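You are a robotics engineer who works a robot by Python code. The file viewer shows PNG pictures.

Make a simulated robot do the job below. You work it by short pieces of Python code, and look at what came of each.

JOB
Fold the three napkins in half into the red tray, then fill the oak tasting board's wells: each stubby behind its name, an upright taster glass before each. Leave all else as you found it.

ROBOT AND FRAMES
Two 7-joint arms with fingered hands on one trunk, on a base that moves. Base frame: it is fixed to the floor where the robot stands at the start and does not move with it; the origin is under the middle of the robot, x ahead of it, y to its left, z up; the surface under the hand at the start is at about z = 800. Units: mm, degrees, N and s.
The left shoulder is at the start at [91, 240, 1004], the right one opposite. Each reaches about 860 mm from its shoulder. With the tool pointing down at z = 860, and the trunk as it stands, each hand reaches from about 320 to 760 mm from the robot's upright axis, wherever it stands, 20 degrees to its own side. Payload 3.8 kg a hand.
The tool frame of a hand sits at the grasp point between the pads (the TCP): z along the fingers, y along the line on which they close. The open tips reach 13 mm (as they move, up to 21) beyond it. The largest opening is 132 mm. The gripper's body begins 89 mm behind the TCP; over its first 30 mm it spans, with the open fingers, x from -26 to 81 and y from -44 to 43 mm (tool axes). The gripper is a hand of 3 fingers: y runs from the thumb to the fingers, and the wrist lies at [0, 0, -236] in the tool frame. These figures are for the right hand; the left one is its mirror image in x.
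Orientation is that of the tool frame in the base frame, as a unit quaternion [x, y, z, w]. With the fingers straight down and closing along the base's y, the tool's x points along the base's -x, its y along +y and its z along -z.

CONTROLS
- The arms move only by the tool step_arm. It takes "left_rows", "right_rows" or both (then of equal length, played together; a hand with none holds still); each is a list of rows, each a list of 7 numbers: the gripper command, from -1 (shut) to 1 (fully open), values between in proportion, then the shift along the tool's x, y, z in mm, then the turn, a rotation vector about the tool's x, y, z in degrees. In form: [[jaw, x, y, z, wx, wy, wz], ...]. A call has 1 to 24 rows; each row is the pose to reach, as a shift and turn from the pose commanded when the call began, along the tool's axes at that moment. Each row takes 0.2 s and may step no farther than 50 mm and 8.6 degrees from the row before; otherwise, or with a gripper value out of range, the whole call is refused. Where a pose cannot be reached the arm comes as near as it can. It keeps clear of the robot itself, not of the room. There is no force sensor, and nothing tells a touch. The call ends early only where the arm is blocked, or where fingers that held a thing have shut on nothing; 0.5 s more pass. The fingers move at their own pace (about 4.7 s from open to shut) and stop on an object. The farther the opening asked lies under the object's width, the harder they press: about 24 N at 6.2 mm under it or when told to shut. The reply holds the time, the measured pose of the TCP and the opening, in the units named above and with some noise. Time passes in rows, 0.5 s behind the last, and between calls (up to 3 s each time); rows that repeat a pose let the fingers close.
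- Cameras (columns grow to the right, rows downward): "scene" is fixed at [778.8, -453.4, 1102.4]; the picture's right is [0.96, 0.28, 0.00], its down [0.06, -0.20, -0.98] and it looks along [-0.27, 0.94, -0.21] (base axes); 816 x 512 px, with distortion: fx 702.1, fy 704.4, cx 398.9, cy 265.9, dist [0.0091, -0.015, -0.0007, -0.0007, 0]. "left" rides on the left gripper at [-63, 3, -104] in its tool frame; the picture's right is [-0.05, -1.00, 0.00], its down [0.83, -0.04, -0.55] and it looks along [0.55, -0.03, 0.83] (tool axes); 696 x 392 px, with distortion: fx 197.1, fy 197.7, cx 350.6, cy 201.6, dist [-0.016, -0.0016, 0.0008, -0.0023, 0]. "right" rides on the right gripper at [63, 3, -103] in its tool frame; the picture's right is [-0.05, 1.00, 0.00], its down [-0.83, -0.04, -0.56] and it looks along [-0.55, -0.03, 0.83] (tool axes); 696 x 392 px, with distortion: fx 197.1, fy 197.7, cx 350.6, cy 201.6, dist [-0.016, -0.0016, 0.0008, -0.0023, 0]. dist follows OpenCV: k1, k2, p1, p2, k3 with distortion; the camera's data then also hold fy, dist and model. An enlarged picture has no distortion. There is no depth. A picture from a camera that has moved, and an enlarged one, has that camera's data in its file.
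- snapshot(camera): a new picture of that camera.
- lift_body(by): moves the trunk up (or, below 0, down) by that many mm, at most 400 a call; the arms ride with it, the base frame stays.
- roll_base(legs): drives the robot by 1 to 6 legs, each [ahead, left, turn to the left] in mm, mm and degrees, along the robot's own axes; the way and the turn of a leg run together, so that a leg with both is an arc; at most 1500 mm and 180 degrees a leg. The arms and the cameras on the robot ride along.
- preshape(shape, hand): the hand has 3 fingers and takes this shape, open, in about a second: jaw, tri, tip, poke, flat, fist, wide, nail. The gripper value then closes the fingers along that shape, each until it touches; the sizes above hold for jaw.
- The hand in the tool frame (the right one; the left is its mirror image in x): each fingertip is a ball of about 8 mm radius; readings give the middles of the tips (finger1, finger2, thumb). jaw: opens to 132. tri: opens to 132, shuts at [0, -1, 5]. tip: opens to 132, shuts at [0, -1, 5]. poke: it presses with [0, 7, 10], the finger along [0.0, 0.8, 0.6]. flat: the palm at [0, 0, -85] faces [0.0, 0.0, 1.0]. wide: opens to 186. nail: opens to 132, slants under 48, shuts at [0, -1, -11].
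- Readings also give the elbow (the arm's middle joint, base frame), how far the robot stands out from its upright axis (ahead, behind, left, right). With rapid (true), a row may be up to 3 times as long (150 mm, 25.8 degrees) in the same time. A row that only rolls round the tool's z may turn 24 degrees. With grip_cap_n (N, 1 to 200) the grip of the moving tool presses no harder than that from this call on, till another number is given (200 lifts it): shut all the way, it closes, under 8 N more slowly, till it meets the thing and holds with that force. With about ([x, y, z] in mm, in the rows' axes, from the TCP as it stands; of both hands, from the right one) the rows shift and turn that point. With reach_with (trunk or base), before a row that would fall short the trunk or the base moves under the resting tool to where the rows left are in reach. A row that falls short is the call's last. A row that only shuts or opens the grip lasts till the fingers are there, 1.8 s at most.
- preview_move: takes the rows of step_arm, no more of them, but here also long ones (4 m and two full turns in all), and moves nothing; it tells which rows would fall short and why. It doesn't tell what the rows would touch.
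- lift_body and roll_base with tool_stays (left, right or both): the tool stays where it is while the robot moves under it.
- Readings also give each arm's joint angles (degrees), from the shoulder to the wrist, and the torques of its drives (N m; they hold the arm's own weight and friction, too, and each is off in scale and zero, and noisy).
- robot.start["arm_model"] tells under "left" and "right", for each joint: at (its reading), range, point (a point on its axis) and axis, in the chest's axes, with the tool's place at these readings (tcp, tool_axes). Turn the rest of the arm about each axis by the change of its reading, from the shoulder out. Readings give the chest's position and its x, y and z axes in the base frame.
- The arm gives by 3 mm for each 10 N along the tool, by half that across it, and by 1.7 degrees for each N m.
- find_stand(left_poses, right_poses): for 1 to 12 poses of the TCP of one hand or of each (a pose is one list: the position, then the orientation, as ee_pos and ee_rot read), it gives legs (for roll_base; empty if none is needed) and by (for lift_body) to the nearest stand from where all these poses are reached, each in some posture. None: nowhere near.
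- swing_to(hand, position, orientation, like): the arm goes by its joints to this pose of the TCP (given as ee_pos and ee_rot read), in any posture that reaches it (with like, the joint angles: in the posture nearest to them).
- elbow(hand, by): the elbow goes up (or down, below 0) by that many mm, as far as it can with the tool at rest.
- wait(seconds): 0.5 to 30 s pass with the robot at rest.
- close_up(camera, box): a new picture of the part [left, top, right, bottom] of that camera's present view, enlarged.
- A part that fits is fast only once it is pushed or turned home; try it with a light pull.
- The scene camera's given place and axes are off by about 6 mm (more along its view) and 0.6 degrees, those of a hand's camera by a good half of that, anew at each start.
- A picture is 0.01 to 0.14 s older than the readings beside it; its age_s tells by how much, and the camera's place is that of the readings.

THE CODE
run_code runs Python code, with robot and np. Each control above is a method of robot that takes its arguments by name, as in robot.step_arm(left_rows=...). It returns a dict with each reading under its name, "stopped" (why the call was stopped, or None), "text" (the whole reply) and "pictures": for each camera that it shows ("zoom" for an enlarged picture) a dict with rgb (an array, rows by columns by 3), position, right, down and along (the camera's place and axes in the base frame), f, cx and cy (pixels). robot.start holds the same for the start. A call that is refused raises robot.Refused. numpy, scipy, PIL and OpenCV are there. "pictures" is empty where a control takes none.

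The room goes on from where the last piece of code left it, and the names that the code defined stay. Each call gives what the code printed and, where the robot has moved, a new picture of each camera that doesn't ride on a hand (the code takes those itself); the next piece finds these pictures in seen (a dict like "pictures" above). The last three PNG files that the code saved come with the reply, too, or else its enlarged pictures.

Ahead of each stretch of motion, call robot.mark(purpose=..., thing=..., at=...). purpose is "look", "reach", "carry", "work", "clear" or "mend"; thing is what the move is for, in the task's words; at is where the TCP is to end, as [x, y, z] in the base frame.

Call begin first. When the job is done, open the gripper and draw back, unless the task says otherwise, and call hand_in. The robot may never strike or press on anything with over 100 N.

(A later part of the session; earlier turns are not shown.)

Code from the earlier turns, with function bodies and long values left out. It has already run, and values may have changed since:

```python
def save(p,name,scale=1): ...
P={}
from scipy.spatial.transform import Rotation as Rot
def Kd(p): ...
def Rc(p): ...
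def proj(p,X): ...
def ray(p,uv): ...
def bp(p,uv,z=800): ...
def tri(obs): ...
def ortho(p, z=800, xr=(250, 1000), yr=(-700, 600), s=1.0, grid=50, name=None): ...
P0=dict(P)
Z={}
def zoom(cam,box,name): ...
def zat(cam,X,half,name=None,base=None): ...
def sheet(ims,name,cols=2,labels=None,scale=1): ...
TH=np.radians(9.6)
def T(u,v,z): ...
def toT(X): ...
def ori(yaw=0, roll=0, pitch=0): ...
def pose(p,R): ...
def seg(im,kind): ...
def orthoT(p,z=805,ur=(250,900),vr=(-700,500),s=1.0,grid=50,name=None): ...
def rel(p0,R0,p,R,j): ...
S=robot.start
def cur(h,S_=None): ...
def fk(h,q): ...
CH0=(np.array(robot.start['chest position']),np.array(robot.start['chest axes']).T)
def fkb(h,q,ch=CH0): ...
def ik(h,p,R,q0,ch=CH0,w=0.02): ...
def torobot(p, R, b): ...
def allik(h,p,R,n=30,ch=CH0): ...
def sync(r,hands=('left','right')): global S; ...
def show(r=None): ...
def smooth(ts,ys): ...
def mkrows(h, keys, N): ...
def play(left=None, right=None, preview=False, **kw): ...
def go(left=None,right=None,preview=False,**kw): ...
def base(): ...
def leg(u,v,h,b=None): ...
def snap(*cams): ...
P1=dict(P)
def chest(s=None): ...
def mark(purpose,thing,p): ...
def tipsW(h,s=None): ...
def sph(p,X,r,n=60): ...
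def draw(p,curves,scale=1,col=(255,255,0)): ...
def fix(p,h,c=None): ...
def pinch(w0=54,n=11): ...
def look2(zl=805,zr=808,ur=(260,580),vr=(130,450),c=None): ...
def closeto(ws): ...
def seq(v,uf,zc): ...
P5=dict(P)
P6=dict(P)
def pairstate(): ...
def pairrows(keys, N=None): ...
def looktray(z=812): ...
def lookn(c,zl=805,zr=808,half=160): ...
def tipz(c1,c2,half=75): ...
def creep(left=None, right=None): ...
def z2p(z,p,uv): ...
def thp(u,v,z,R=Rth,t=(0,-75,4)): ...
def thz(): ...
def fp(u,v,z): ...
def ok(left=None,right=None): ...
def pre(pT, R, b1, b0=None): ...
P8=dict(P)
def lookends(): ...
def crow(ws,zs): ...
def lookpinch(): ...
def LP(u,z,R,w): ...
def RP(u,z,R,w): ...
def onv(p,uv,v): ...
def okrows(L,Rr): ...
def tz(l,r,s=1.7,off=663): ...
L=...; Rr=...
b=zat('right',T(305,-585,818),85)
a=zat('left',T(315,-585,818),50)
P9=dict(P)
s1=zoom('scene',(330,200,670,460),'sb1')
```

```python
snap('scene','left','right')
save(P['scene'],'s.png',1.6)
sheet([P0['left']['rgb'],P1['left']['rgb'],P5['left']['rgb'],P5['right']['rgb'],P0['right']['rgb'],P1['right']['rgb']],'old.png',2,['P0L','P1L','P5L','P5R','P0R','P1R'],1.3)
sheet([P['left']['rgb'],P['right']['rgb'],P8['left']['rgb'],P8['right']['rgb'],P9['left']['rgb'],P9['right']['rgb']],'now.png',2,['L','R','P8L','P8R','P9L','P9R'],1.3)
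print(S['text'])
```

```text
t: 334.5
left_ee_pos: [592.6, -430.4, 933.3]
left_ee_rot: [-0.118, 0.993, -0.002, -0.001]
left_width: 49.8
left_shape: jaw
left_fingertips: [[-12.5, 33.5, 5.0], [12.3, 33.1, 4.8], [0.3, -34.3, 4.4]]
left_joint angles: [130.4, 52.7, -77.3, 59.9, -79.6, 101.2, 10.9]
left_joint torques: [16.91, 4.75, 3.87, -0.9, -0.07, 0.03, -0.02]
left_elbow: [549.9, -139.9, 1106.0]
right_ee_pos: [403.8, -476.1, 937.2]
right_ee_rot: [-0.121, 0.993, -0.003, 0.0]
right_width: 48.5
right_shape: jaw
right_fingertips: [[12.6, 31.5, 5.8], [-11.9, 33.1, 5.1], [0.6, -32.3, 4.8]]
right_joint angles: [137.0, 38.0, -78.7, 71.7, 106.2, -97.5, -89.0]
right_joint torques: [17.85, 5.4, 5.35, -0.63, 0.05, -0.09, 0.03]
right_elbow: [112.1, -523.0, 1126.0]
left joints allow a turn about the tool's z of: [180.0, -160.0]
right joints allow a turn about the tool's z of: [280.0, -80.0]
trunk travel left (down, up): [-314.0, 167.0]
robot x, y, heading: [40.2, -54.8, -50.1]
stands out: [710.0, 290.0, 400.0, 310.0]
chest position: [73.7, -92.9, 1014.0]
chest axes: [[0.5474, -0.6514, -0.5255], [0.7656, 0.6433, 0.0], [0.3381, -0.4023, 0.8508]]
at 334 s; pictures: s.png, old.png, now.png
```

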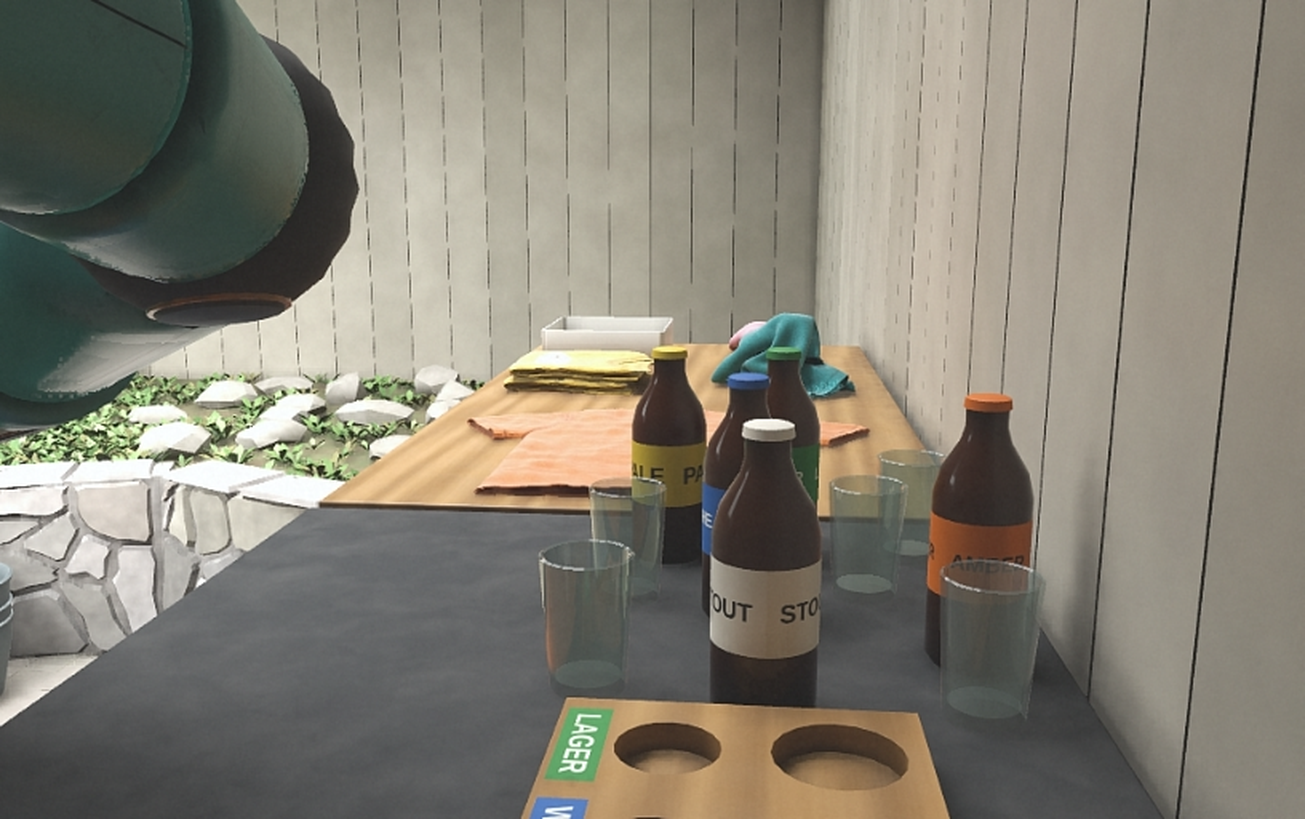

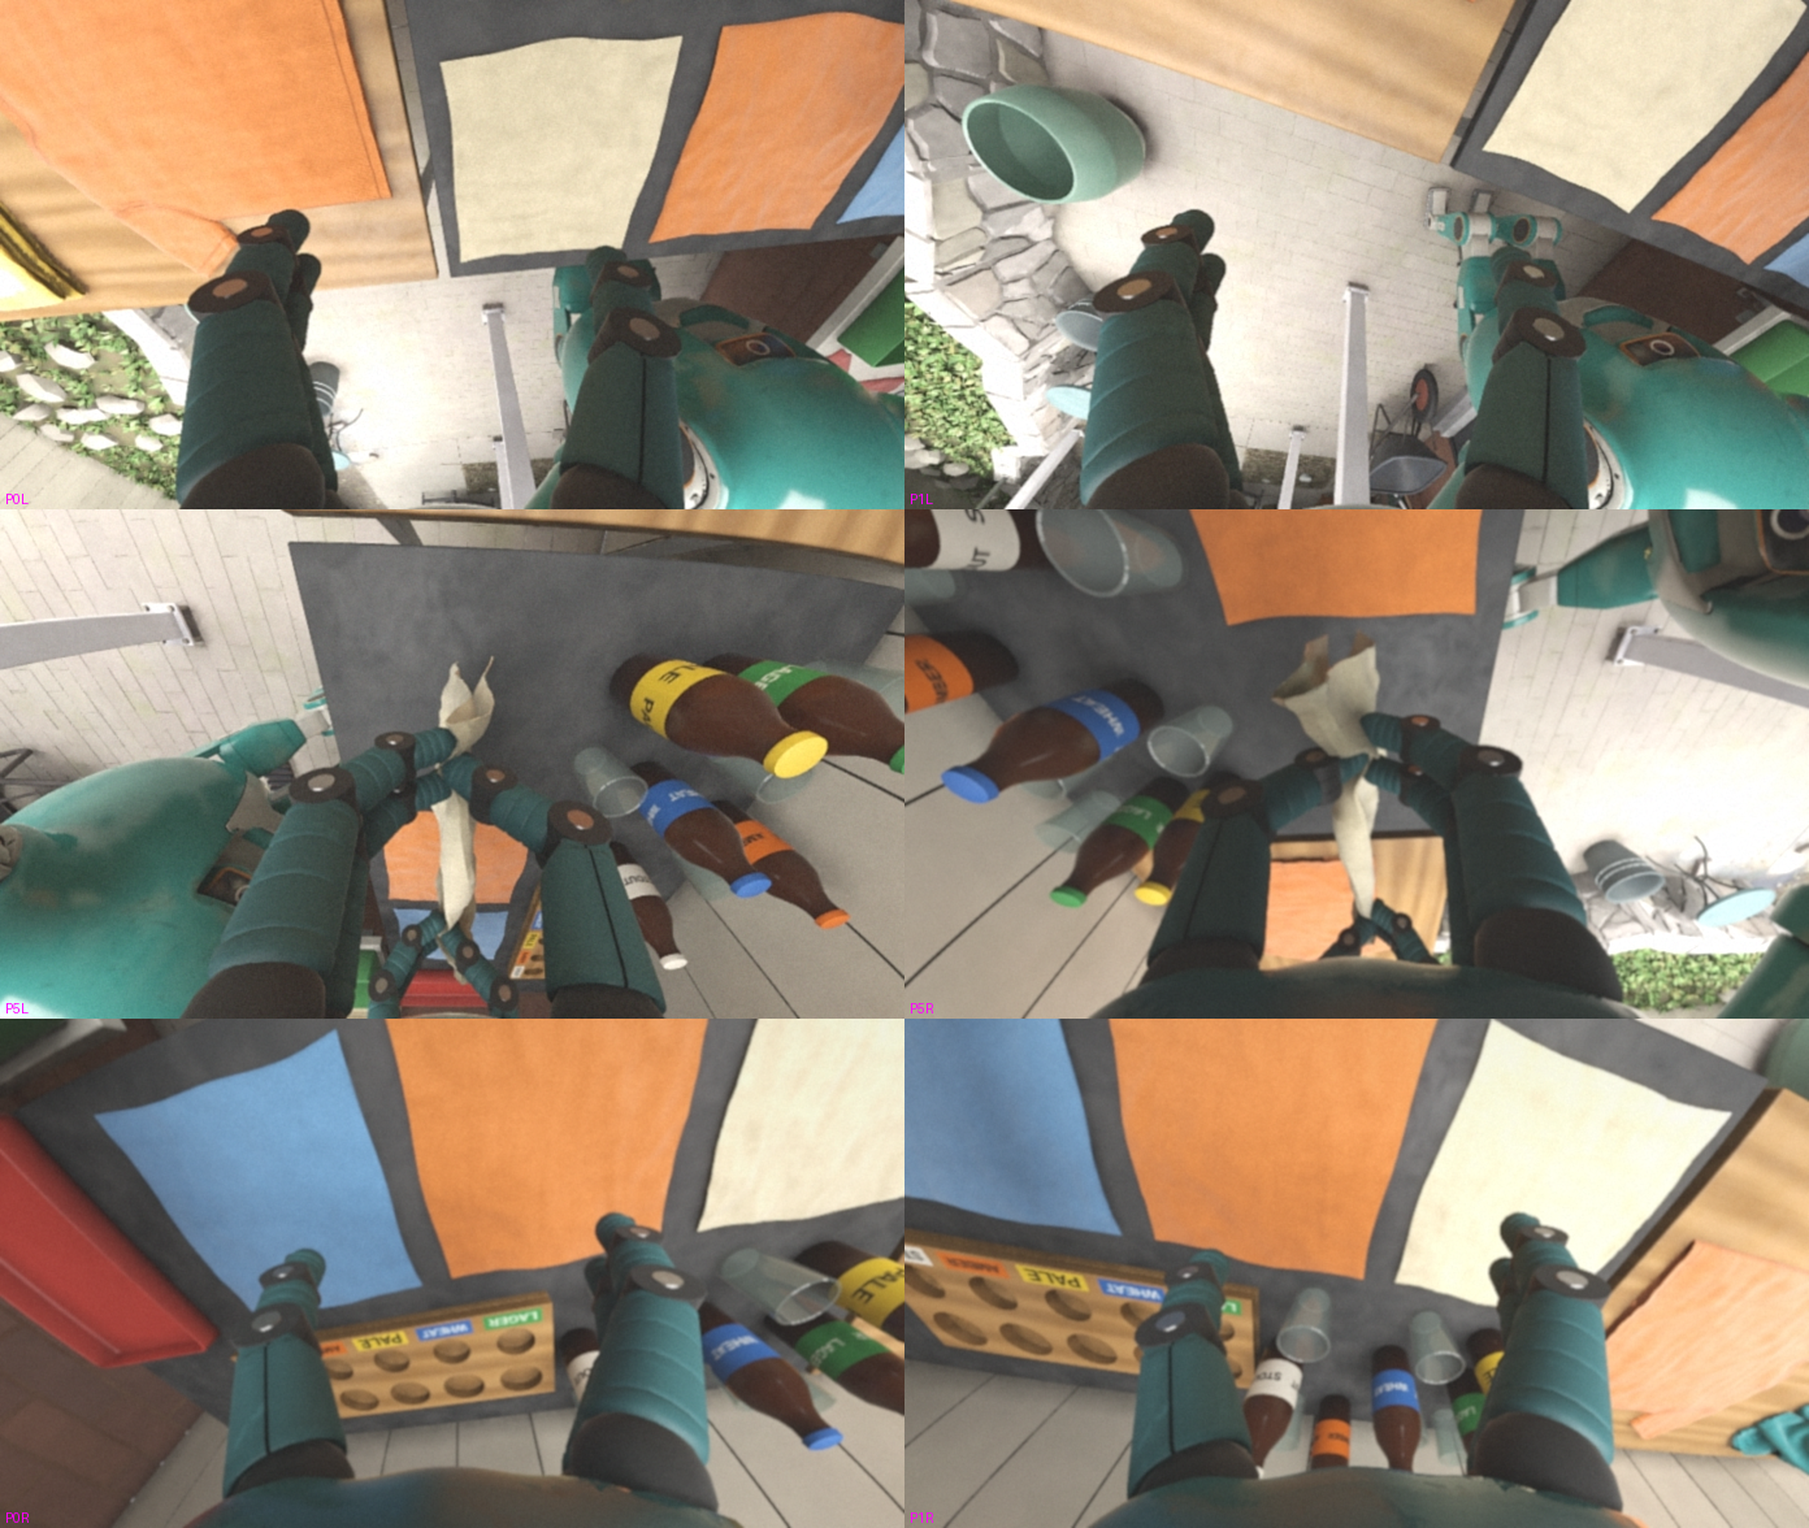

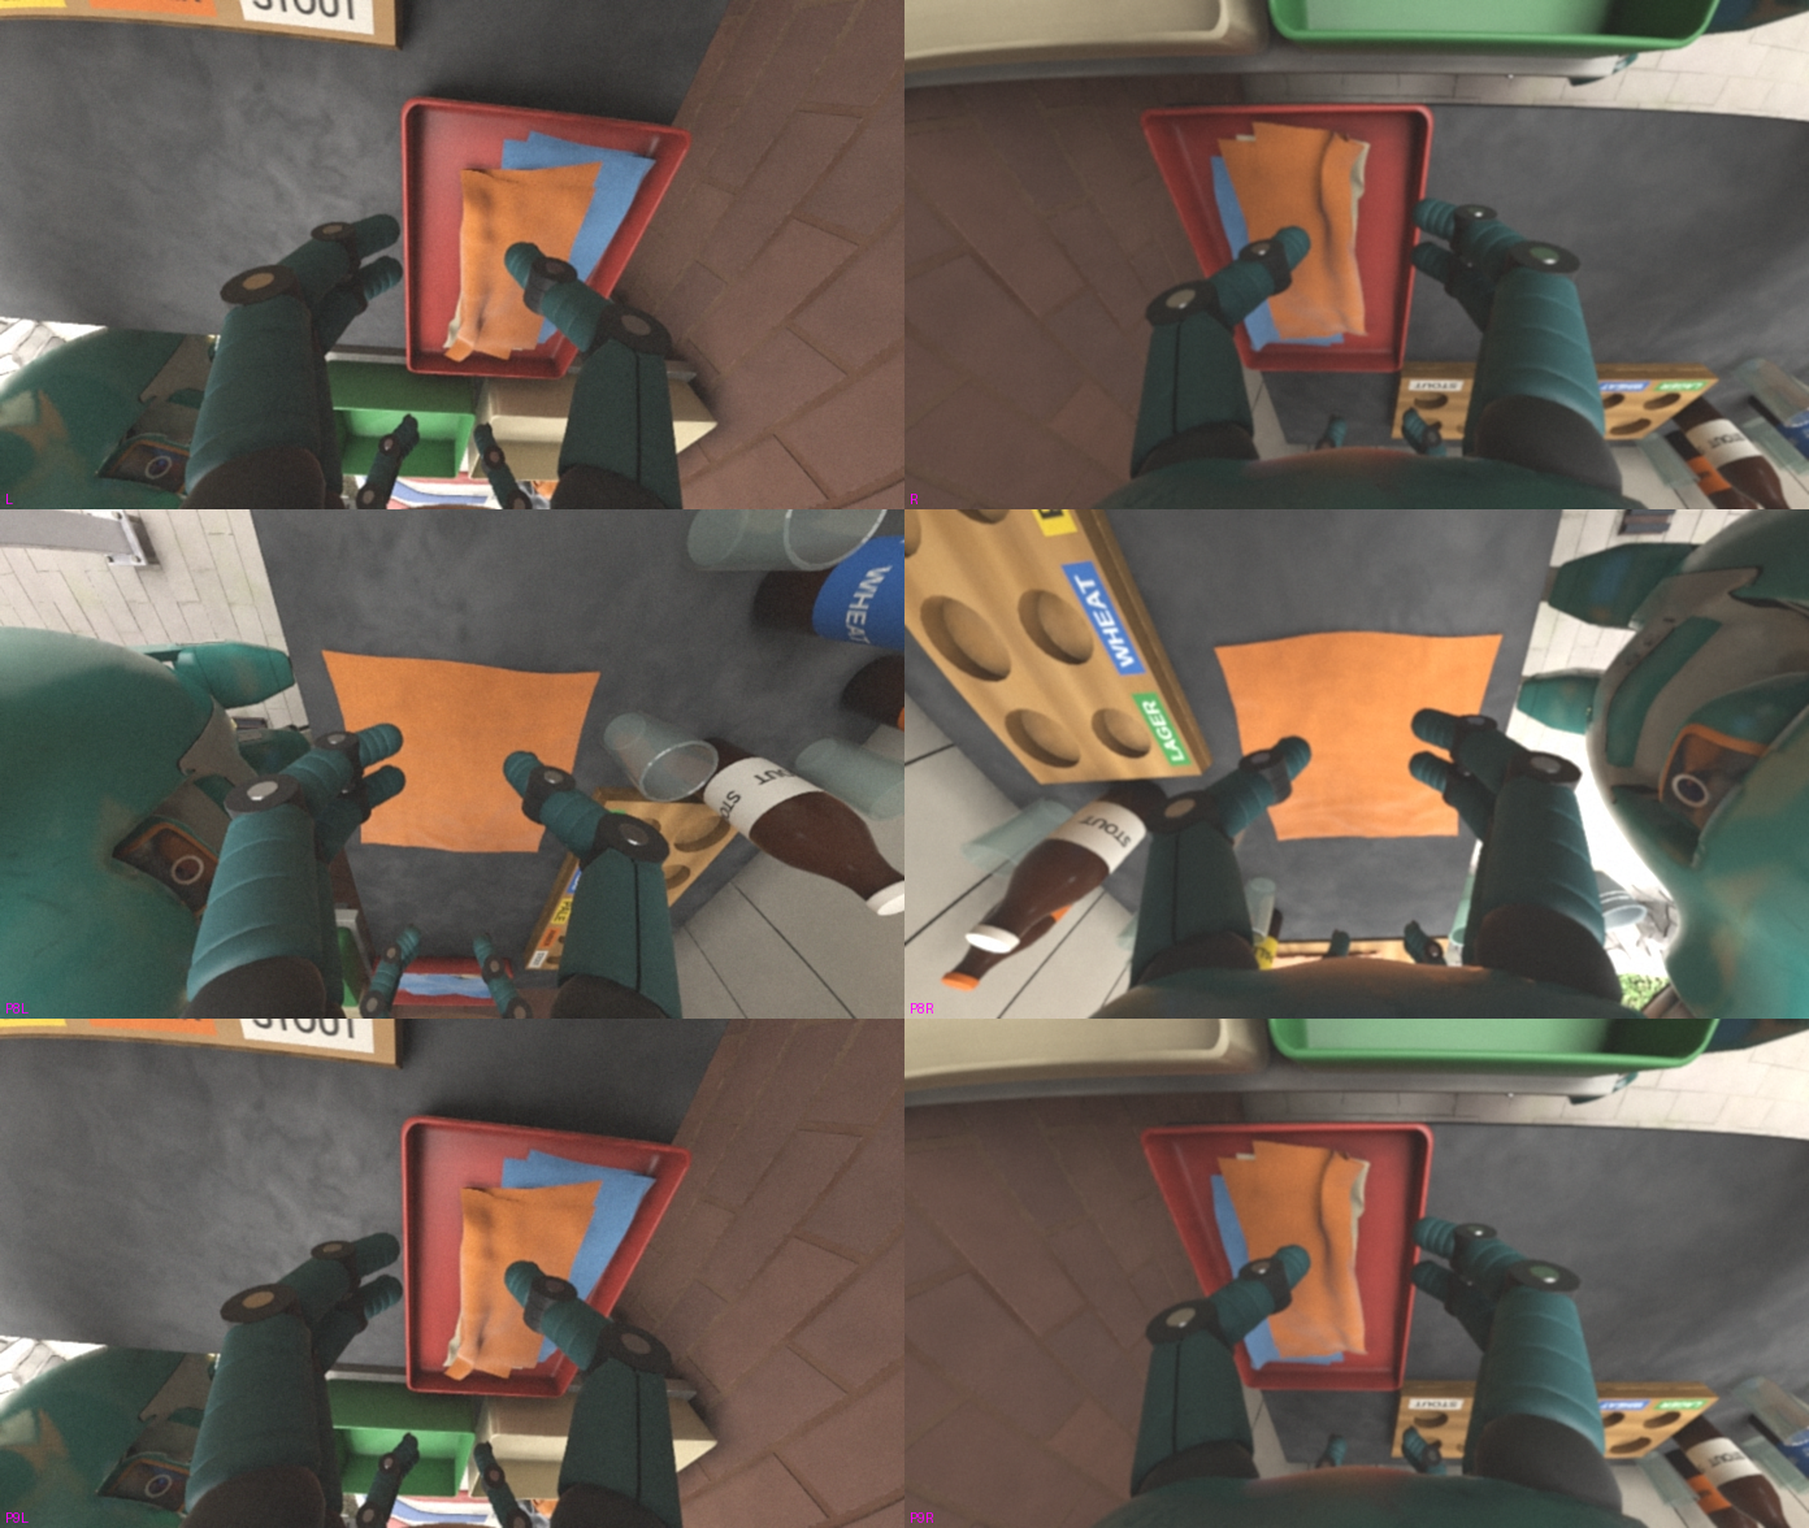

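```python
sc=P['scene']
def s16(x,y): return ((x+.5)/1.6-.5,(y+.5)/1.6-.5)
def t13(x,y): 
    return (((x+.5)%904.8)/1.3-.5,((y+.5)%509.6)/1.3-.5)
L5=fix(P5['left'],'left'); R5=fix(P5['right'],'right'); R0_=fix(P0['right'],'right'); R1_=fix(P1['right'],'right'); L8=fix(P8['left'],'left'); R8=fix(P8['right'],'right')
obs={'PALE':[(sc,s16(670,349)),(L5,t13(797,756)),(R5,t13(1155,895))],
'WHEAT':[(sc,s16(748,377)),(L5,t13(751,885)),(R5,t13(968,786)),(R0_,t13(825,1441))],
'LAGER':[(sc,s16(784,350)),(R5,t13(1068,898))],
'AMBER':[(sc,s16(988,398)),(L5,t13(831,919)),(R8,t13(960,984))],
'STOUT':[(sc,s16(768,425)),(L5,t13(675,963)),(R8,t13(992,942))],
'g1':[(sc,s16(586,556)),(L8,t13(677,771)),(R1_,t13(1302,1338))],
'g2':[(sc,s16(627,489)),(L5,t13(620,796)),(R5,t13(1184,748)),(R1_,t13(1440,1364)),(R0_,t13(805,1299))],
}
for k,o in obs.items():
    X,res=tri(o); print(k,np.round(toT(X),1),np.round(res,1), 'handonly', np.round(toT(tri(o[1:])[0]),1) if len(o)>2 else '')
for k,uv in {'g1':(586,556),'g2':(627,489),'g3':(993,578),'g4':(868,486),'g5':(912,459)}.items():
    print(k,[np.round(toT(bp(sc,s16(*uv),z)[0]),0) for z in(880,885,890)])
for k,uv in {'g1':(586,686),'g3':(984,706),'g4':(864,588),'g5':(908,551)}.items():
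    print(k,'bottom',[np.round(toT(bp(sc,s16(*uv),z)[0]),0) for z in(801,805,810)])
save(Z['sb1'],'a.png',1.8)
```

```text
PALE [612.8 336.5 971.6] [2.7 2.9 1.2] handonly [612.  336.5 973.6]
WHEAT [680.4 204.5 973.3] [4.2 1.6 1.8 5.4] handonly [681.  204.8 974.6]
LAGER [705.6 342.4 969.8] [1.1 1.1] handonly 
AMBER [830.1 141.1 970.7] [1.3 1.3 1.3] handonly [828.4 141.3 971.5]
STOUT [695.3  42.8 972. ] [2.9 2.7 0.5] handonly [697.1  43.2 972.8]
g1 [587.4  68.2 881.8] [2.6 4.6 2. ] handonly [596.3  66.3 875.3]
g2 [591.3 231.6 882.2] [4.4 4.9 4.6 0.6 4.9] handonly [590.9 231.7 884. ]
g1 [array([585.,  69., 880.]), array([587.,  55., 885.]), array([590.,  40., 890.])]
g2 [array([590., 224., 880.]), array([593., 206., 885.]), array([595., 188., 890.])]
g3 [array([824.,  58., 880.]), array([821.,  43., 885.]), array([818.,  29., 890.])]
g4 [array([769., 254., 880.]), array([768., 235., 885.]), array([766., 216., 890.])]
g5 [array([813., 344., 880.]), array([810., 323., 885.]), array([807., 302., 890.])]
g1 bottom [array([586.,  56., 801.]), array([588.,  48., 805.]), array([589.,  37., 810.])]
g3 bottom [array([824.,  56., 801.]), array([822.,  48., 805.]), array([820.,  38., 810.])]
g4 bottom [array([769., 249., 801.]), array([768., 238., 805.]), array([767., 224., 810.])]
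g5 bottom [array([813., 343., 801.]), array([812., 330., 805.]), array([810., 315., 810.])]
at 334 s; pictures: a.png
```

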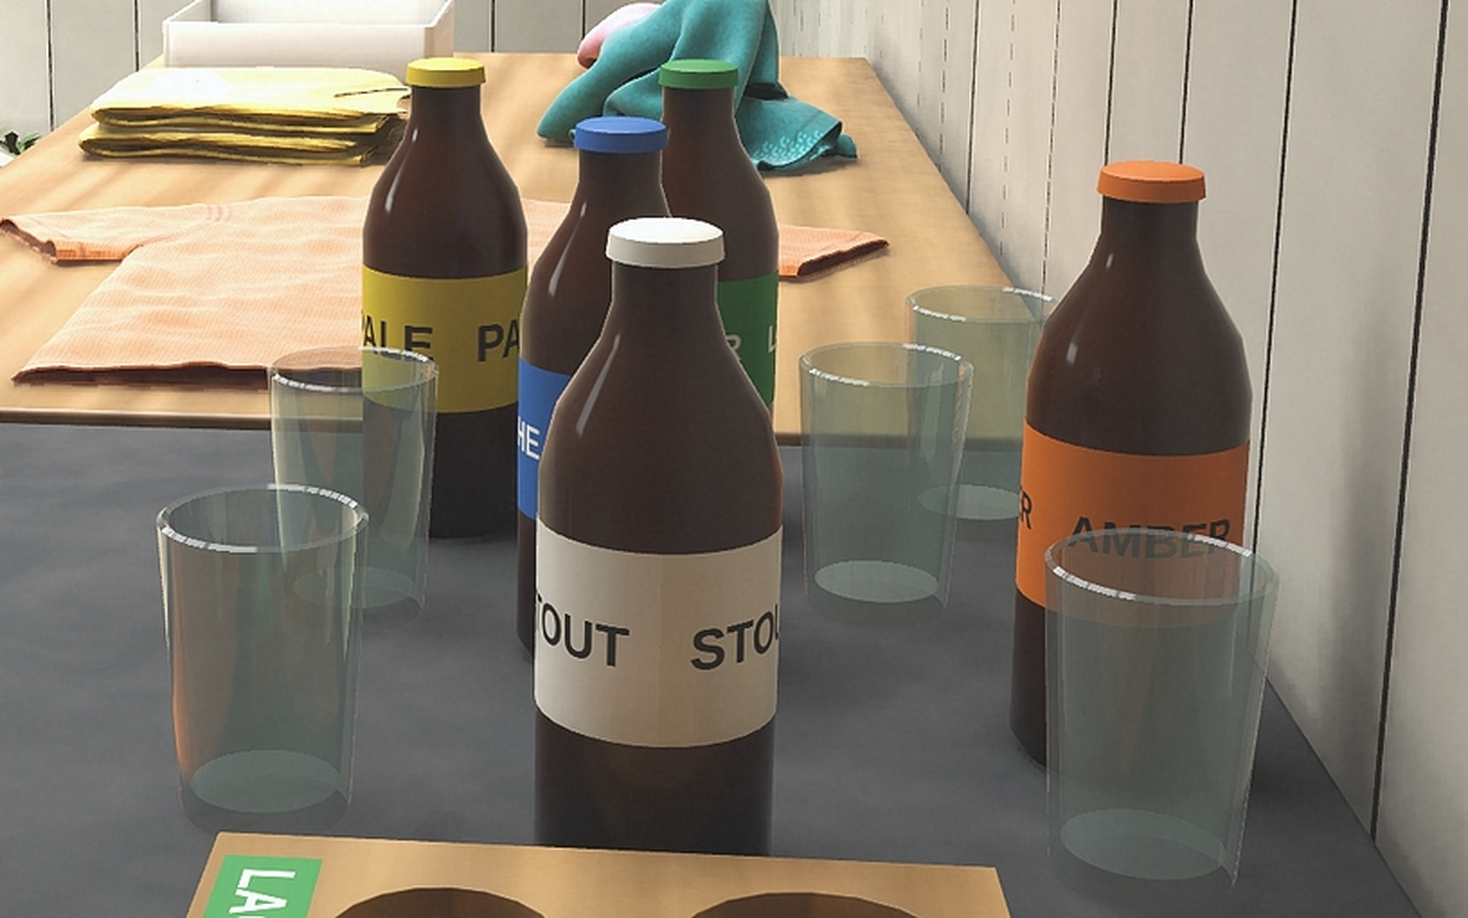

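```python
zb=robot.close_up(camera='scene',box=[320,400,600,512])['pictures']['zoom']; Z['sboard']=zb
print(zb['rgb'].shape)
save(zb,'a.png',1.8)
sheet([Z[k]['rgb'] for k in('rb1','rboard1','R8a','R8b','R9a','z2')],'b.png',2,['rb1','rboard1','R8a','R8b','R9a','z2'],1.3)
save(Z['sb2'],'c.png',1.5)
```

```text
(510, 816, 3)
at 334 s; pictures: a.png, b.png, c.png
```

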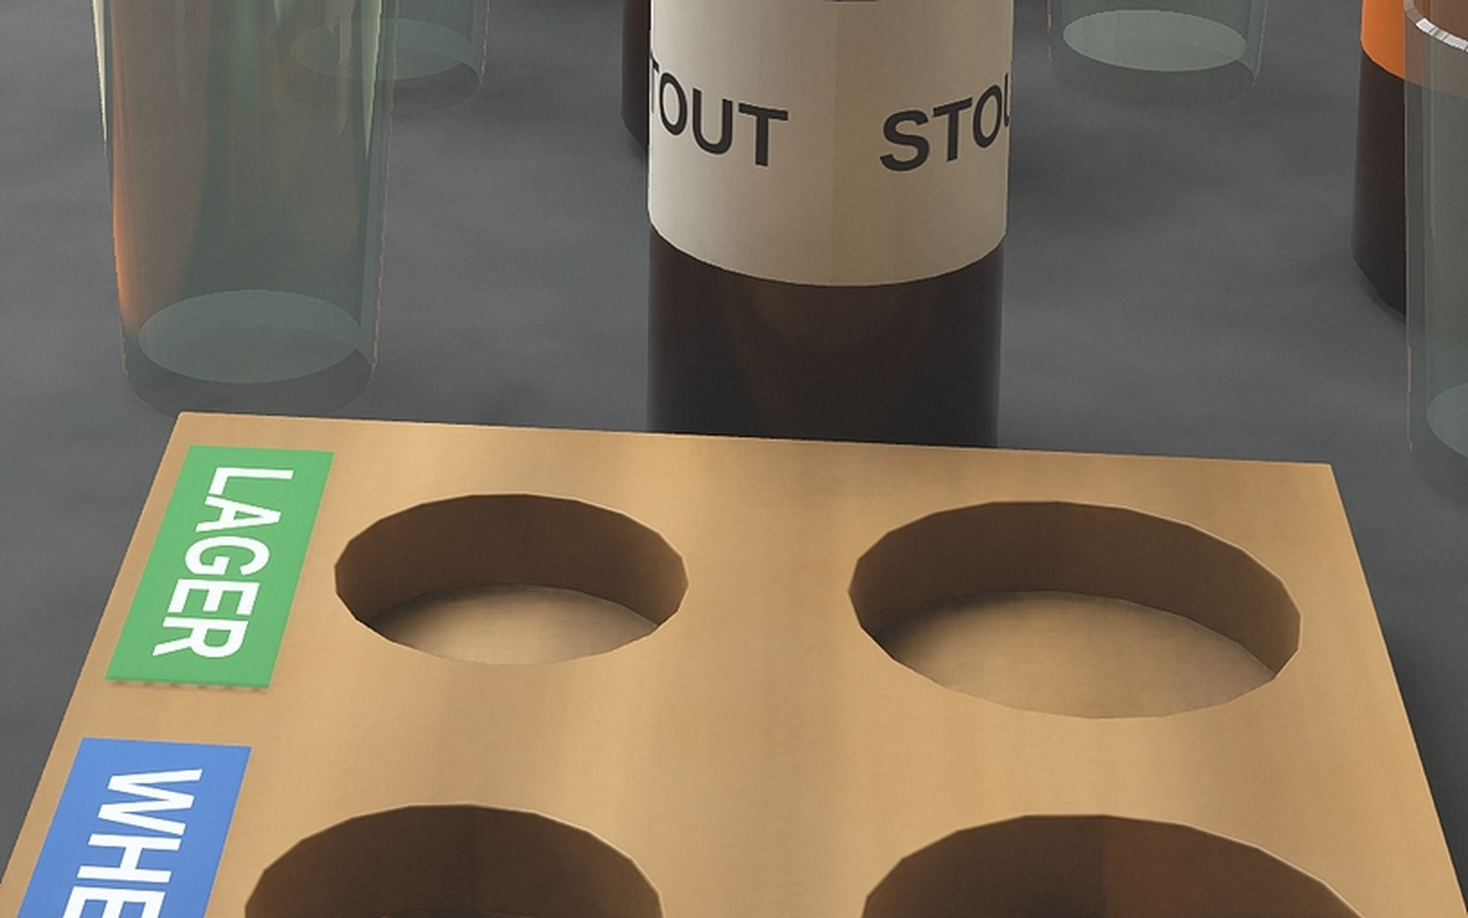

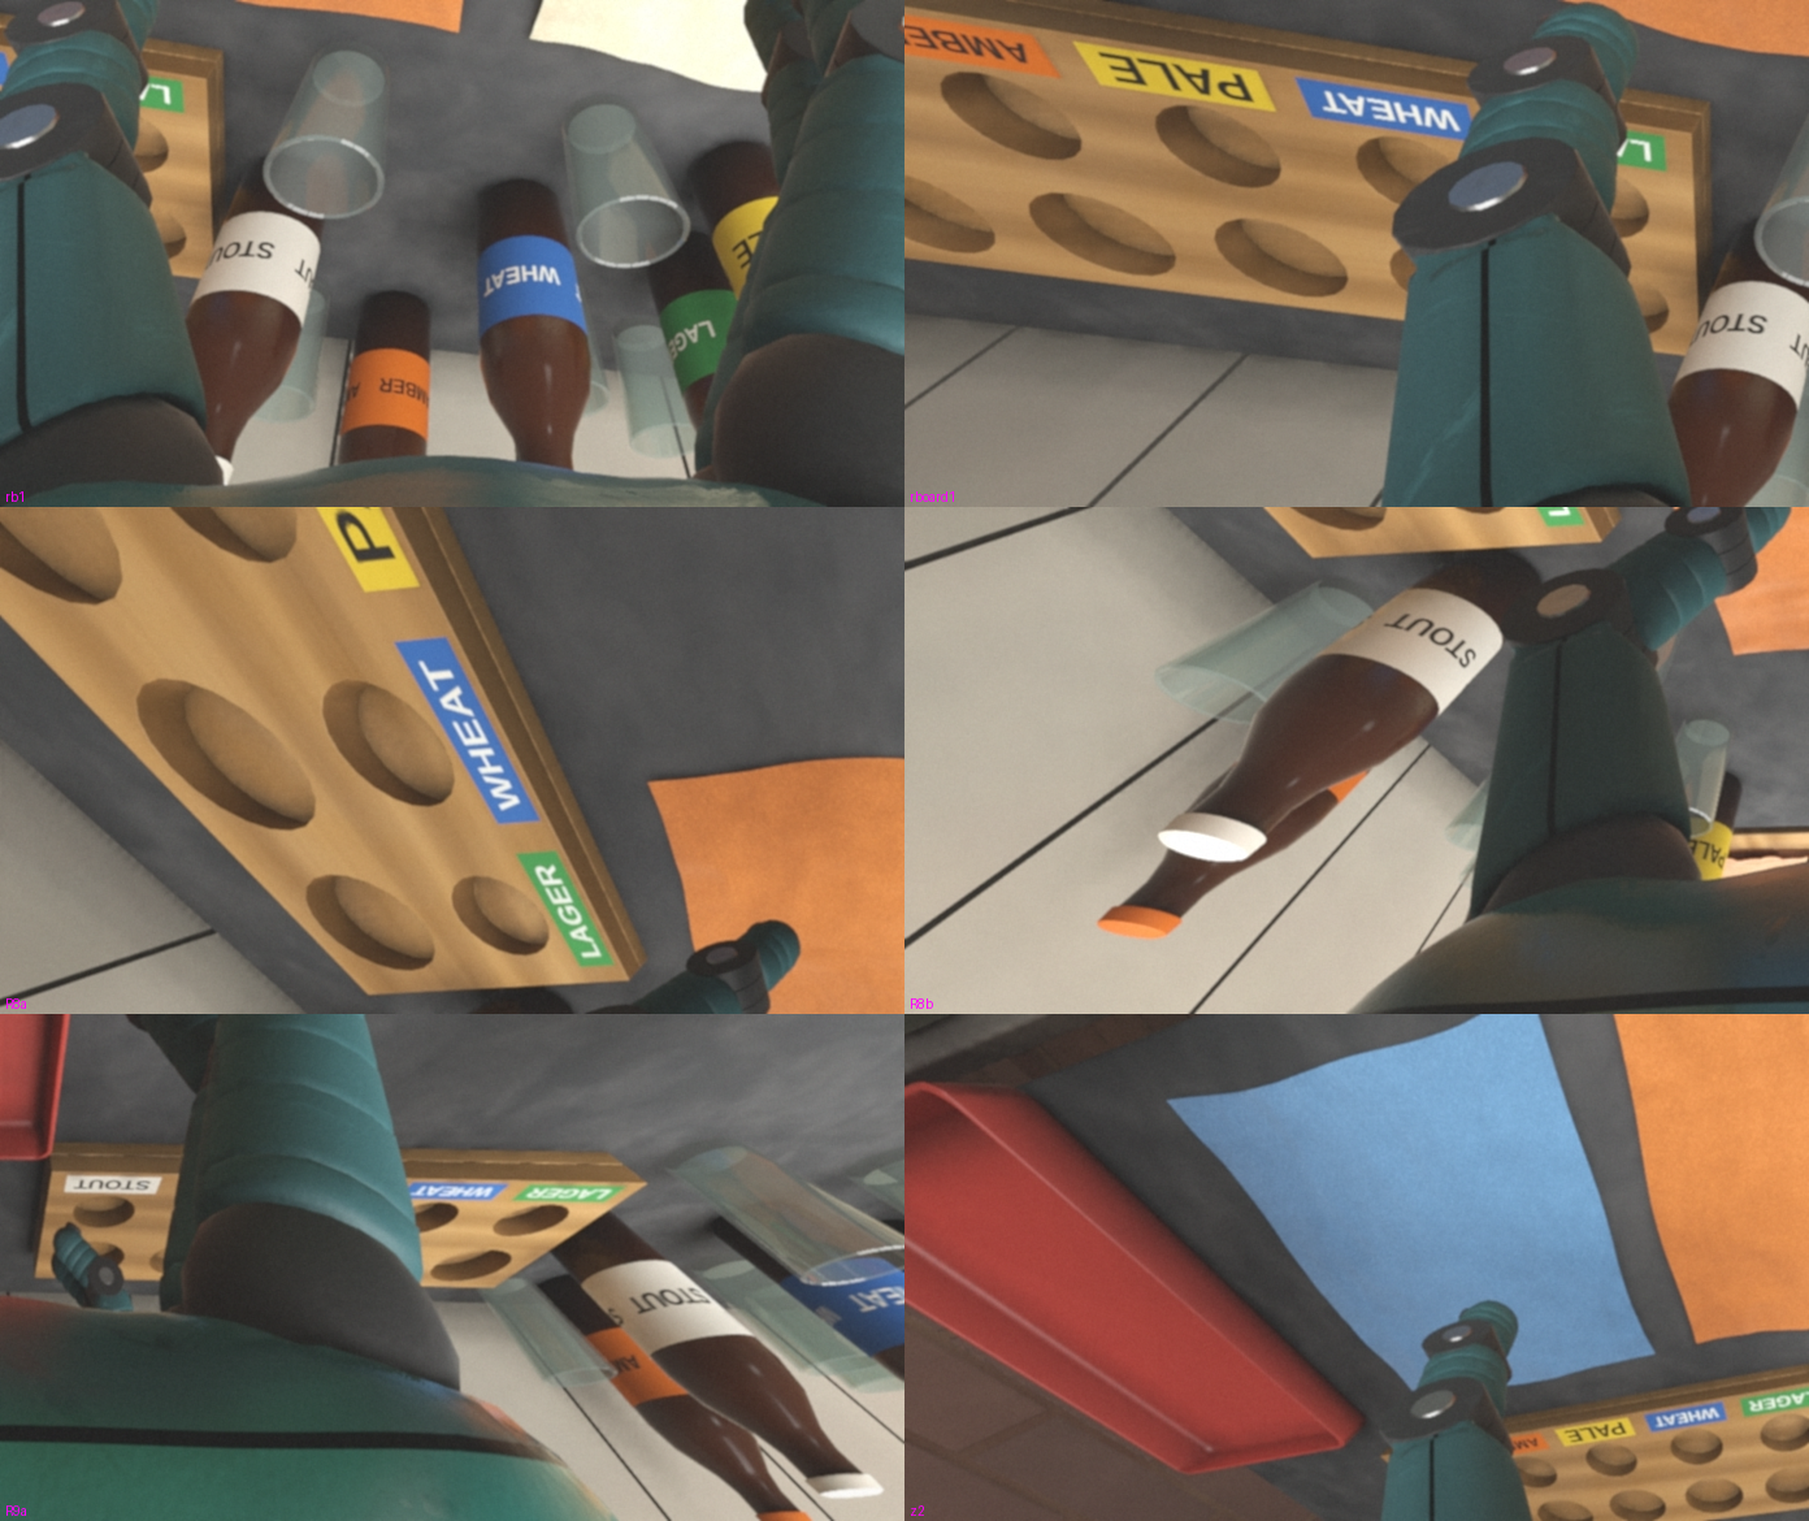

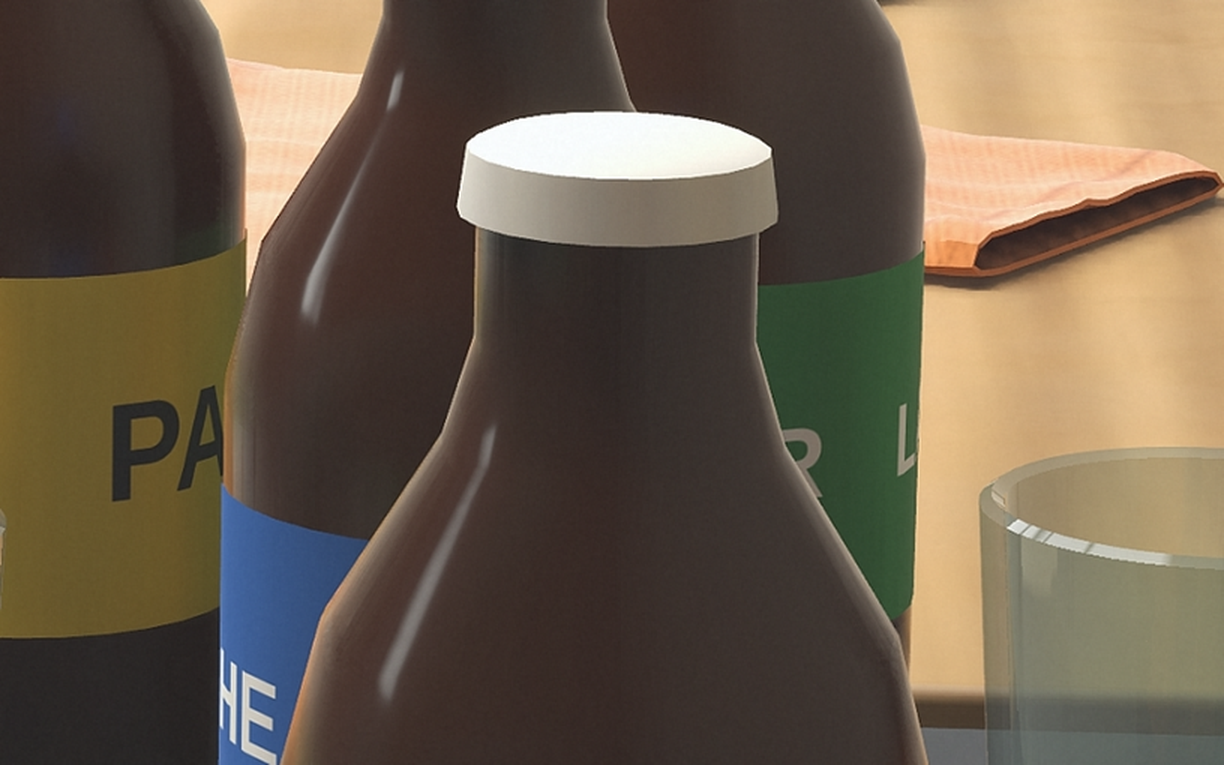

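```python
def us(x,y,s): return ((x+.5)/s-.5,(y+.5)/s-.5)
def prof(p,uv,axT):
    # radius and height where the ray passes nearest a vertical axis
    a=T(axT[0],axT[1],0); o=p['position']; v=ray(p,uv)[0]
    t=np.dot(a[:2]-o[:2],v[:2])/np.dot(v[:2],v[:2]); X=o+t*v
    return round(float(np.cross(v[:2]/np.linalg.norm(v[:2]),(X-a)[:2])),1),round(float(X[2]),1)
ax=(695.3,42.8)
for l,r_ in [((466,147),(771,147)),((458,212),(778,215)),((477,235),(758,238)),((475,338),(756,342)),((442,435),(786,440)),((328,605),(895,628)),((285,750),(925,740))]:
    print(prof(Z['sb2'],us(*l,1.5),ax),prof(Z['sb2'],us(*r_,1.5),ax))
for l,r_ in [((553,405),(770,410)),((539,470),(783,475)),((536,520),(783,525)),((534,700),(777,705)),((535,830),(772,840))]:
    print(prof(Z['sb1'],us(*l,1.8),ax),prof(Z['sb1'],us(*r_,1.8),ax))
ax=(585.5,68)
for l,r_ in [((157,518),(370,516)),((181,800),(351,800))]:
    print('g1',prof(Z['sb1'],us(*l,1.8),ax),prof(Z['sb1'],us(*r_,1.8),ax))
for l,r_ in [((123,372),(376,365)),((139,338),(361,334))]:
    print('g1',prof(zb,us(*l,1.8),ax),prof(zb,us(*r_,1.8),ax))
def circ(pts):
    A=np.c_[2*pts[:,0],2*pts[:,1],np.ones(len(pts))]; b=(pts[:,:2]**2).sum(1)
    c=np.linalg.lstsq(A,b,rcond=None)[0]; r=np.sqrt(c[2]+c[0]**2+c[1]**2)
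    return c[:2],r,np.std(np.linalg.norm(pts[:,:2]-c[:2],axis=1))
gl=[(335,572),(353,537),(399,509),(464,494),(532,493),(595,503),(645,524),(679,554),(689,586),(675,619),(631,647),(566,663),(494,664),(427,653),(372,630),(340,600)]
bo=[(849,592),(859,556),(900,527),(962,507),(1040,501),(1121,506),(1193,525),(1252,554),(1289,590),(1301,629),(1286,667),(1241,697),(1171,715),(1085,717),(998,706),(921,680),(870,637)]
for z in(828,831,834):
    for nm,q in(('gl',gl),('bo',bo)):
        c,r_,e=circ(toT(bp(zb,[us(*x,1.8) for x in q],z))); print(z,nm,np.round(c,1),round(2*r_,1),round(e,2))
    print(np.round(toT(bp(zb,[us(*x,1.8) for x in[(181,412),(1329,464),(2,875),(1466,905),(465,804),(1075,814),(532,493),(1040,501)]],z)),1)[:,:2].tolist())
# well depth
c,r_,e=circ(toT(bp(zb,[us(*x,1.8) for x in bo],831)))
for z in(805,808,811,814): print(z,np.round(toT(bp(zb,us(1045,591,1.8),z))[0],1),c[1]+r_)
R8a=fix(Z['R8a'],'right')
def t13z(x,y): return (((x+.5)%904.8)/1.3-.5,((y+.5)%507)/1.3-.5)
for a,b in[((181,412),(628,979)),((1329,464),(368,994)),((334,452),(518,0)),]:
    if b[1]: X,res=tri([(zb,us(*a,1.8)),(R8a,t13z(*b))]); print(np.round(toT(X),1),np.round(res,1))
print(np.round(toT(tri([(zb,us(269,686,1.8)),(R8a,t13z(517,854))])[0]),1))
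```

```text
(15.5, 969.8) (-12.9, 970.5)
(16.1, 963.5) (-13.7, 964.0)
(14.3, 961.3) (-11.9, 961.7)
(14.2, 951.4) (-12.0, 951.7)
(17.2, 941.9) (-15.1, 942.4)
(27.7, 925.0) (-25.8, 924.6)
(31.5, 910.6) (-29.0, 913.8)
(29.1, 923.7) (-26.3, 924.3)
(32.5, 906.2) (-30.1, 907.2)
(33.1, 892.6) (-30.6, 893.8)
(32.9, 842.6) (-30.7, 844.3)
(32.1, 805.5) (-30.7, 806.2)
g1 (28.7, 882.0) (-29.8, 881.7)
g1 (23.5, 798.5) (-24.4, 797.4)
g1 (23.8, 796.8) (-24.4, 797.2)
g1 (20.6, 803.6) (-21.6, 803.5)
828 gl [647.8 -64.8] 54.0 0.24
828 bo [732.1 -63.7] 66.5 0.4
[[588.0, -16.0], [775.8, -13.1], [588.7, -152.4], [777.8, -137.3], [647.2, -128.6], [729.0, -121.6], [648.6, -38.0], [728.8, -31.4]]
831 gl [648.3 -70.4] 53.4 0.24
831 bo [731.6 -69.3] 65.8 0.4
[[589.1, -22.1], [774.9, -19.3], [589.9, -157.0], [776.9, -142.1], [647.7, -133.5], [728.6, -126.6], [649.1, -43.9], [728.4, -37.4]]
834 gl [648.7 -76. ] 52.8 0.24
834 bo [731.2 -74.9] 65.1 0.39
[[590.3, -28.3], [774.0, -25.4], [591.0, -161.7], [776.0, -146.9], [648.1, -138.4], [728.2, -131.5], [649.5, -49.8], [728.0, -43.3]]
805 [731.1 -17.2 805. ] -36.434810597088564
808 [730.7 -22.9 808. ] -36.434810597088564
811 [730.3 -28.5 811. ] -36.434810597088564
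814 [729.9 -34.2 814. ] -36.434810597088564
[587.7  -5.5 825.2] [2.6 2.6]
[ 7.784e+02 -1.000e-01  8.238e+02] [2. 2.]
[616.5 -93.5 825.9]
at 334 s; pictures: none, as the robot has not moved
```

```python
def G(h,yaw,tilt):
    R=ori(yaw,0,tilt)
    return R if h=='left' else R*Rot.from_euler('z',180,degrees=True)
BOT={'PALE':(612,336.5),'WHEAT':(680.5,204.5),'LAGER':(705.5,342.5),'AMBER':(829,141),'STOUT':(696,43)}
GL={'g1':(586,68),'g2':(591,231),'g3':(824,62),'g4':(769,255),'g5':(813,347)}
NAMES=['LAGER','WHEAT','PALE','AMBER','STOUT']
WB={n:(733,-55-89.5*i) for i,n in enumerate(NAMES)}; WG={n:(648,-56-89.5*i) for i,n in enumerate(NAMES)}
def chestAt(b):
    Rb=Rot.from_euler('z',TH+np.radians(b[2])).as_matrix()
    return (T(b[0],b[1],0)+Rb@CH0[0],Rb@CH0[1])
print(CH0)
b1=(45,0,0); ch=chestAt(b1)
def rep(h,pT,yaw,tilt,q0,ch=ch,lab=''):
    q,e,mg=ik(h,T(*pT),G(h,yaw,tilt),q0,ch)
    _,_,pts=fkb(h,q,ch); t=toT(pts)
    print(lab,h,pT,yaw,tilt,'q',np.round(q).astype(int).tolist(),'e',round(e,1),'mg',round(mg),'elbow',np.round(t[3]).astype(int).tolist(),'wrist',np.round(t[5]).astype(int).tolist())
    return q
for h,pT,yaw in[('right',(696,43,955),25),('right',(733,-413,1000),-10),('left',(612,336,955),10),('left',(733,-234,1000),-35)]:
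    for q,e,mg in allik(h,T(*pT),G(h,yaw,62),20,ch):
        t=toT(fkb(h,q,ch)[2]); print(h,pT,np.round(q).astype(int).tolist(),round(mg),np.round(t[3]).astype(int).tolist(),np.round(t[5]).astype(int).tolist())
```

```text
(array([  52.9,   -0. , 1014.9]), array([[ 0.8512,  0.    ,  0.5248],
       [ 0.    ,  1.    ,  0.    ],
       [-0.5248,  0.    ,  0.8512]]))
right (696, 43, 955) [86, 17, -20, 107, 15, -89, 116] 26 [419, -223, 842] [507, -45, 1066]
right (696, 43, 955) [121, 51, -74, 109, -141, 64, -16] 23 [449, -338, 1058] [507, -45, 1066]
right (696, 43, 955) [151, 49, -113, 108, 40, -45, -168] 4 [415, -301, 1190] [507, -45, 1066]
right (733, -413, 1000) [96, 97, -51, 106, -128, 56, -31] 36 [272, -527, 1071] [527, -377, 1111]
right (733, -413, 1000) [69, 68, 1, 104, 38, -81, 124] 34 [324, -491, 924] [527, -377, 1111]
right (733, -413, 1000) [71, 52, 13, 105, 28, -90, 110] 25 [356, -438, 873] [527, -377, 1111]
right (733, -413, 1000) [112, 1, 71, 107, -29, -89, 39] 24 [447, -136, 953] [527, -377, 1111]
right (733, -413, 1000) [103, 5, 60, 106, -22, -93, 48] 22 [444, -169, 912] [527, -377, 1111]
right (733, -413, 1000) [-14, 125, 46, 99, -122, 41, -19] 22 [256, -496, 1148] [527, -377, 1111]
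right (733, -413, 1000) [115, 0, 75, 107, 149, 87, -145] 15 [447, -127, 968] [527, -377, 1111]
right (733, -413, 1000) [-25, 123, 60, 98, 57, -44, 158] 14 [257, -503, 1133] [527, -377, 1111]
left (612, 336, 955) [-6, 116, 42, 132, -138, 63, 0] 12 [219, 526, 1123] [407, 300, 1066]
left (612, 336, 955) [25, 133, 4, 134, 40, -50, -162] 10 [211, 478, 1205] [407, 300, 1066]
left (612, 336, 955) [54, 69, 5, 136, 35, -94, 144] 8 [277, 511, 898] [407, 300, 1066]
left (612, 336, 955) [60, 99, -16, 137, -137, 74, -11] 7 [235, 544, 1049] [407, 300, 1066]
left (612, 336, 955) [89, -10, 50, 138, 157, 107, -131] 6 [384, 111, 835] [407, 300, 1066]
left (612, 336, 955) [141, -21, 105, 139, -37, -81, 6] 2 [371, 3, 1055] [407, 300, 1066]
left (733, -234, 1000) [134, 22, -78, 67, -127, 49, -33] 36 [454, 164, 1089] [562, -114, 1111]
left (733, -234, 1000) [113, 8, -36, 66, 26, -67, 122] 31 [446, 124, 973] [562, -114, 1111]
left (733, -234, 1000) [131, 21, -73, 67, 51, -51, 145] 27 [457, 164, 1076] [562, -114, 1111]
at 334 s; pictures: none, as the robot has not moved
```

```python
b1=(35,-55,-17); ch=chestAt(b1)
q=np.array([120,60,-75,110,-135,60,-15.])
for n,y in[('STOUT',-25),('AMBER',8),('PALE',-10),('WHEAT',-20),('LAGER',-5)]:
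    for z in(955,1050): rep('left',(*BOT[n],z),y,62,q,ch,n)
for n,y in[('STOUT',-46),('AMBER',-43),('PALE',-40),('WHEAT',-35),('LAGER',-30)]:
    rep('left',(*WB[n],990),y,62,q,ch,'well '+n)
for n,y in[('g1',-45),('g2',-25),('g3',-15),('g4',-10),('g5',0)]:
    for z in(862,930): rep('left',(*GL[n],z),y,45,q,ch,n)
for n,y in[('STOUT',-48),('PALE',-42),('LAGER',-40)]:
    rep('left',(*WG[n],890),y,45,q,ch,'gwell '+n)
# right arm staying over the tray
p,R=cur('right'); qr=np.array(S['right_joint angles'])
for hd in(-60,-45,-30,-17):
    c=chestAt((33,-58,hd)); qr,e,mg=ik('right',p,R,qr,c,w=0.001); t=toT(fkb('right',qr,c)[2]); print(hd,np.round(qr),round(e,1),np.round(t[3]),np.round(t[5]))
print(base())
```

```text
STOUT left (696, 43, 955) -25 62 q [60, 92, -13, 129, -131, 59, -32] e 0.0 mg 15 elbow [392, 402, 1013] wrist [507, 131, 1066]
STOUT left (696, 43, 1050) -25 62 q [87, 99, -28, 124, -114, 62, -37] e 0.0 mg 20 elbow [392, 394, 1075] wrist [507, 131, 1161]
AMBER left (829, 141, 955) 8 62 q [109, 89, -72, 104, -141, 68, -10] e 0.0 mg 23 elbow [441, 349, 1070] wrist [622, 112, 1066]
AMBER left (829, 141, 1050) 8 62 q [119, 89, -68, 99, -132, 74, -22] e 0.0 mg 32 elbow [441, 341, 1097] wrist [622, 112, 1161]
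PALE left (612, 336.5, 955) -10 62 q [108, 147, -90, 128, -106, 18, -54] e 24.8 mg 0 elbow [149, 440, 1129] wrist [431, 365, 1064]
PALE left (612, 336.5, 1050) -10 62 q [153, 147, -90, 123, -94, 62, -73] e 8.5 mg 0 elbow [178, 460, 1008] wrist [414, 370, 1168]
WHEAT left (680.5, 204.5, 955) -20 62 q [107, 130, -82, 129, -123, 24, -35] e 0.0 mg 15 elbow [243, 443, 1123] wrist [484, 276, 1066]
WHEAT left (680.5, 204.5, 1050) -20 62 q [112, 130, -68, 123, -94, 38, -57] e 0.0 mg 17 elbow [239, 443, 1124] wrist [484, 276, 1161]
LAGER left (705.5, 342.5, 955) -5 62 q [105, 135, -86, 117, -119, 21, -38] e 0.0 mg 12 elbow [217, 443, 1129] wrist [498, 361, 1066]
LAGER left (705.5, 342.5, 1050) -5 62 q [113, 135, -75, 112, -94, 38, -61] e 0.0 mg 12 elbow [214, 447, 1120] wrist [498, 361, 1161]
well STOUT left (733, -413.0, 990) -46 62 q [130, 29, -79, 61, -122, 44, -41] e 0.0 mg 40 elbow [495, 20, 1078] wrist [588, -263, 1101]
well AMBER left (733, -323.5, 990) -43 62 q [125, 45, -74, 83, -130, 51, -34] e 0.0 mg 34 elbow [518, 110, 1070] wrist [580, -181, 1101]
well PALE left (733, -234.0, 990) -40 62 q [119, 58, -68, 98, -131, 56, -32] e 0.0 mg 33 elbow [516, 191, 1060] wrist [573, -100, 1101]
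well WHEAT left (733, -144.5, 990) -35 62 q [112, 71, -62, 109, -131, 59, -31] e 0.0 mg 33 elbow [496, 263, 1054] wrist [562, -25, 1101]
well LAGER left (733, -55.0, 990) -30 62 q [103, 83, -53, 117, -129, 59, -32] e 0.0 mg 27 elbow [460, 329, 1050] wrist [552, 49, 1101]
g1 left (586, 68, 862) -45 45 q [62, 121, -39, 138, -105, 24, -52] e 0.0 mg 6 elbow [312, 413, 1146] wrist [468, 186, 1029]
g1 left (586, 68, 930) -45 45 q [84, 123, -47, 136, -83, 36, -67] e 0.0 mg 8 elbow [291, 423, 1143] wrist [468, 186, 1097]
g2 left (591, 231, 862) -25 45 q [94, 139, -83, 136, -97, 20, -63] e 0.0 mg 8 elbow [202, 433, 1155] wrist [440, 302, 1029]
g2 left (591, 231, 930) -25 45 q [112, 141, -81, 133, -82, 39, -75] e 0.0 mg 6 elbow [179, 446, 1121] wrist [440, 302, 1097]
g3 left (824, 62, 862) -15 45 q [103, 82, -69, 94, -118, 54, -39] e 0.0 mg 46 elbow [462, 327, 1043] wrist [663, 105, 1029]
g3 left (824, 62, 930) -15 45 q [110, 83, -67, 93, -111, 60, -45] e 0.0 mg 51 elbow [461, 324, 1066] wrist [663, 105, 1097]
g4 left (769, 255, 862) -10 45 q [32, 111, -11, 100, -101, 35, -50] e 0.0 mg 36 elbow [345, 416, 1098] wrist [604, 284, 1029]
g4 left (769, 255, 930) -10 45 q [68, 113, -38, 100, -93, 44, -58] e 0.0 mg 34 elbow [337, 416, 1112] wrist [604, 284, 1097]
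g5 left (813, 347, 862) 0 45 q [54, 105, -32, 85, -98, 40, -59] e 0.0 mg 42 elbow [358, 417, 1069] wrist [646, 347, 1029]
g5 left (813, 347, 930) 0 45 q [57, 107, -25, 82, -93, 49, -65] e 0.0 mg 40 elbow [355, 416, 1083] wrist [646, 347, 1097]
gwell STOUT left (648, -414.0, 890) -48 45 q [128, 26, -80, 68, -115, 56, -40] e 0.0 mg 42 elbow [492, 6, 1059] wrist [536, -290, 1057]
gwell PALE left (648, -235.0, 890) -42 45 q [119, 56, -75, 106, -122, 64, -28] e 0.0 mg 38 elbow [519, 176, 1056] wrist [524, -123, 1057]
gwell LAGER left (648, -56.0, 890) -40 45 q [97, 85, -54, 126, -116, 61, -40] e 0.0 mg 18 elbow [452, 342, 1038] wrist [520, 51, 1057]
-60 [139.  38. -82.  72. 109. -96. -90.] 0.0 [  22. -531. 1135.] [ 319. -535. 1174.]
-45 [136.  62. -82.  92. 109. -95. -79.] 0.0 [  26. -584. 1136.] [ 319. -535. 1174.]
-30 [131.  86. -78. 107. 110. -98. -73.] 0.0 [  36. -617. 1122.] [ 319. -535. 1174.]
-17 [ 105.  108.  -52.  116.  112. -101.  -72.] 0.0 [  40. -622. 1107.] [ 319. -535. 1174.]
[ 30.49811337 -60.73668645 -59.7       ]
at 334 s; pictures: none, as the robot has not moved
```

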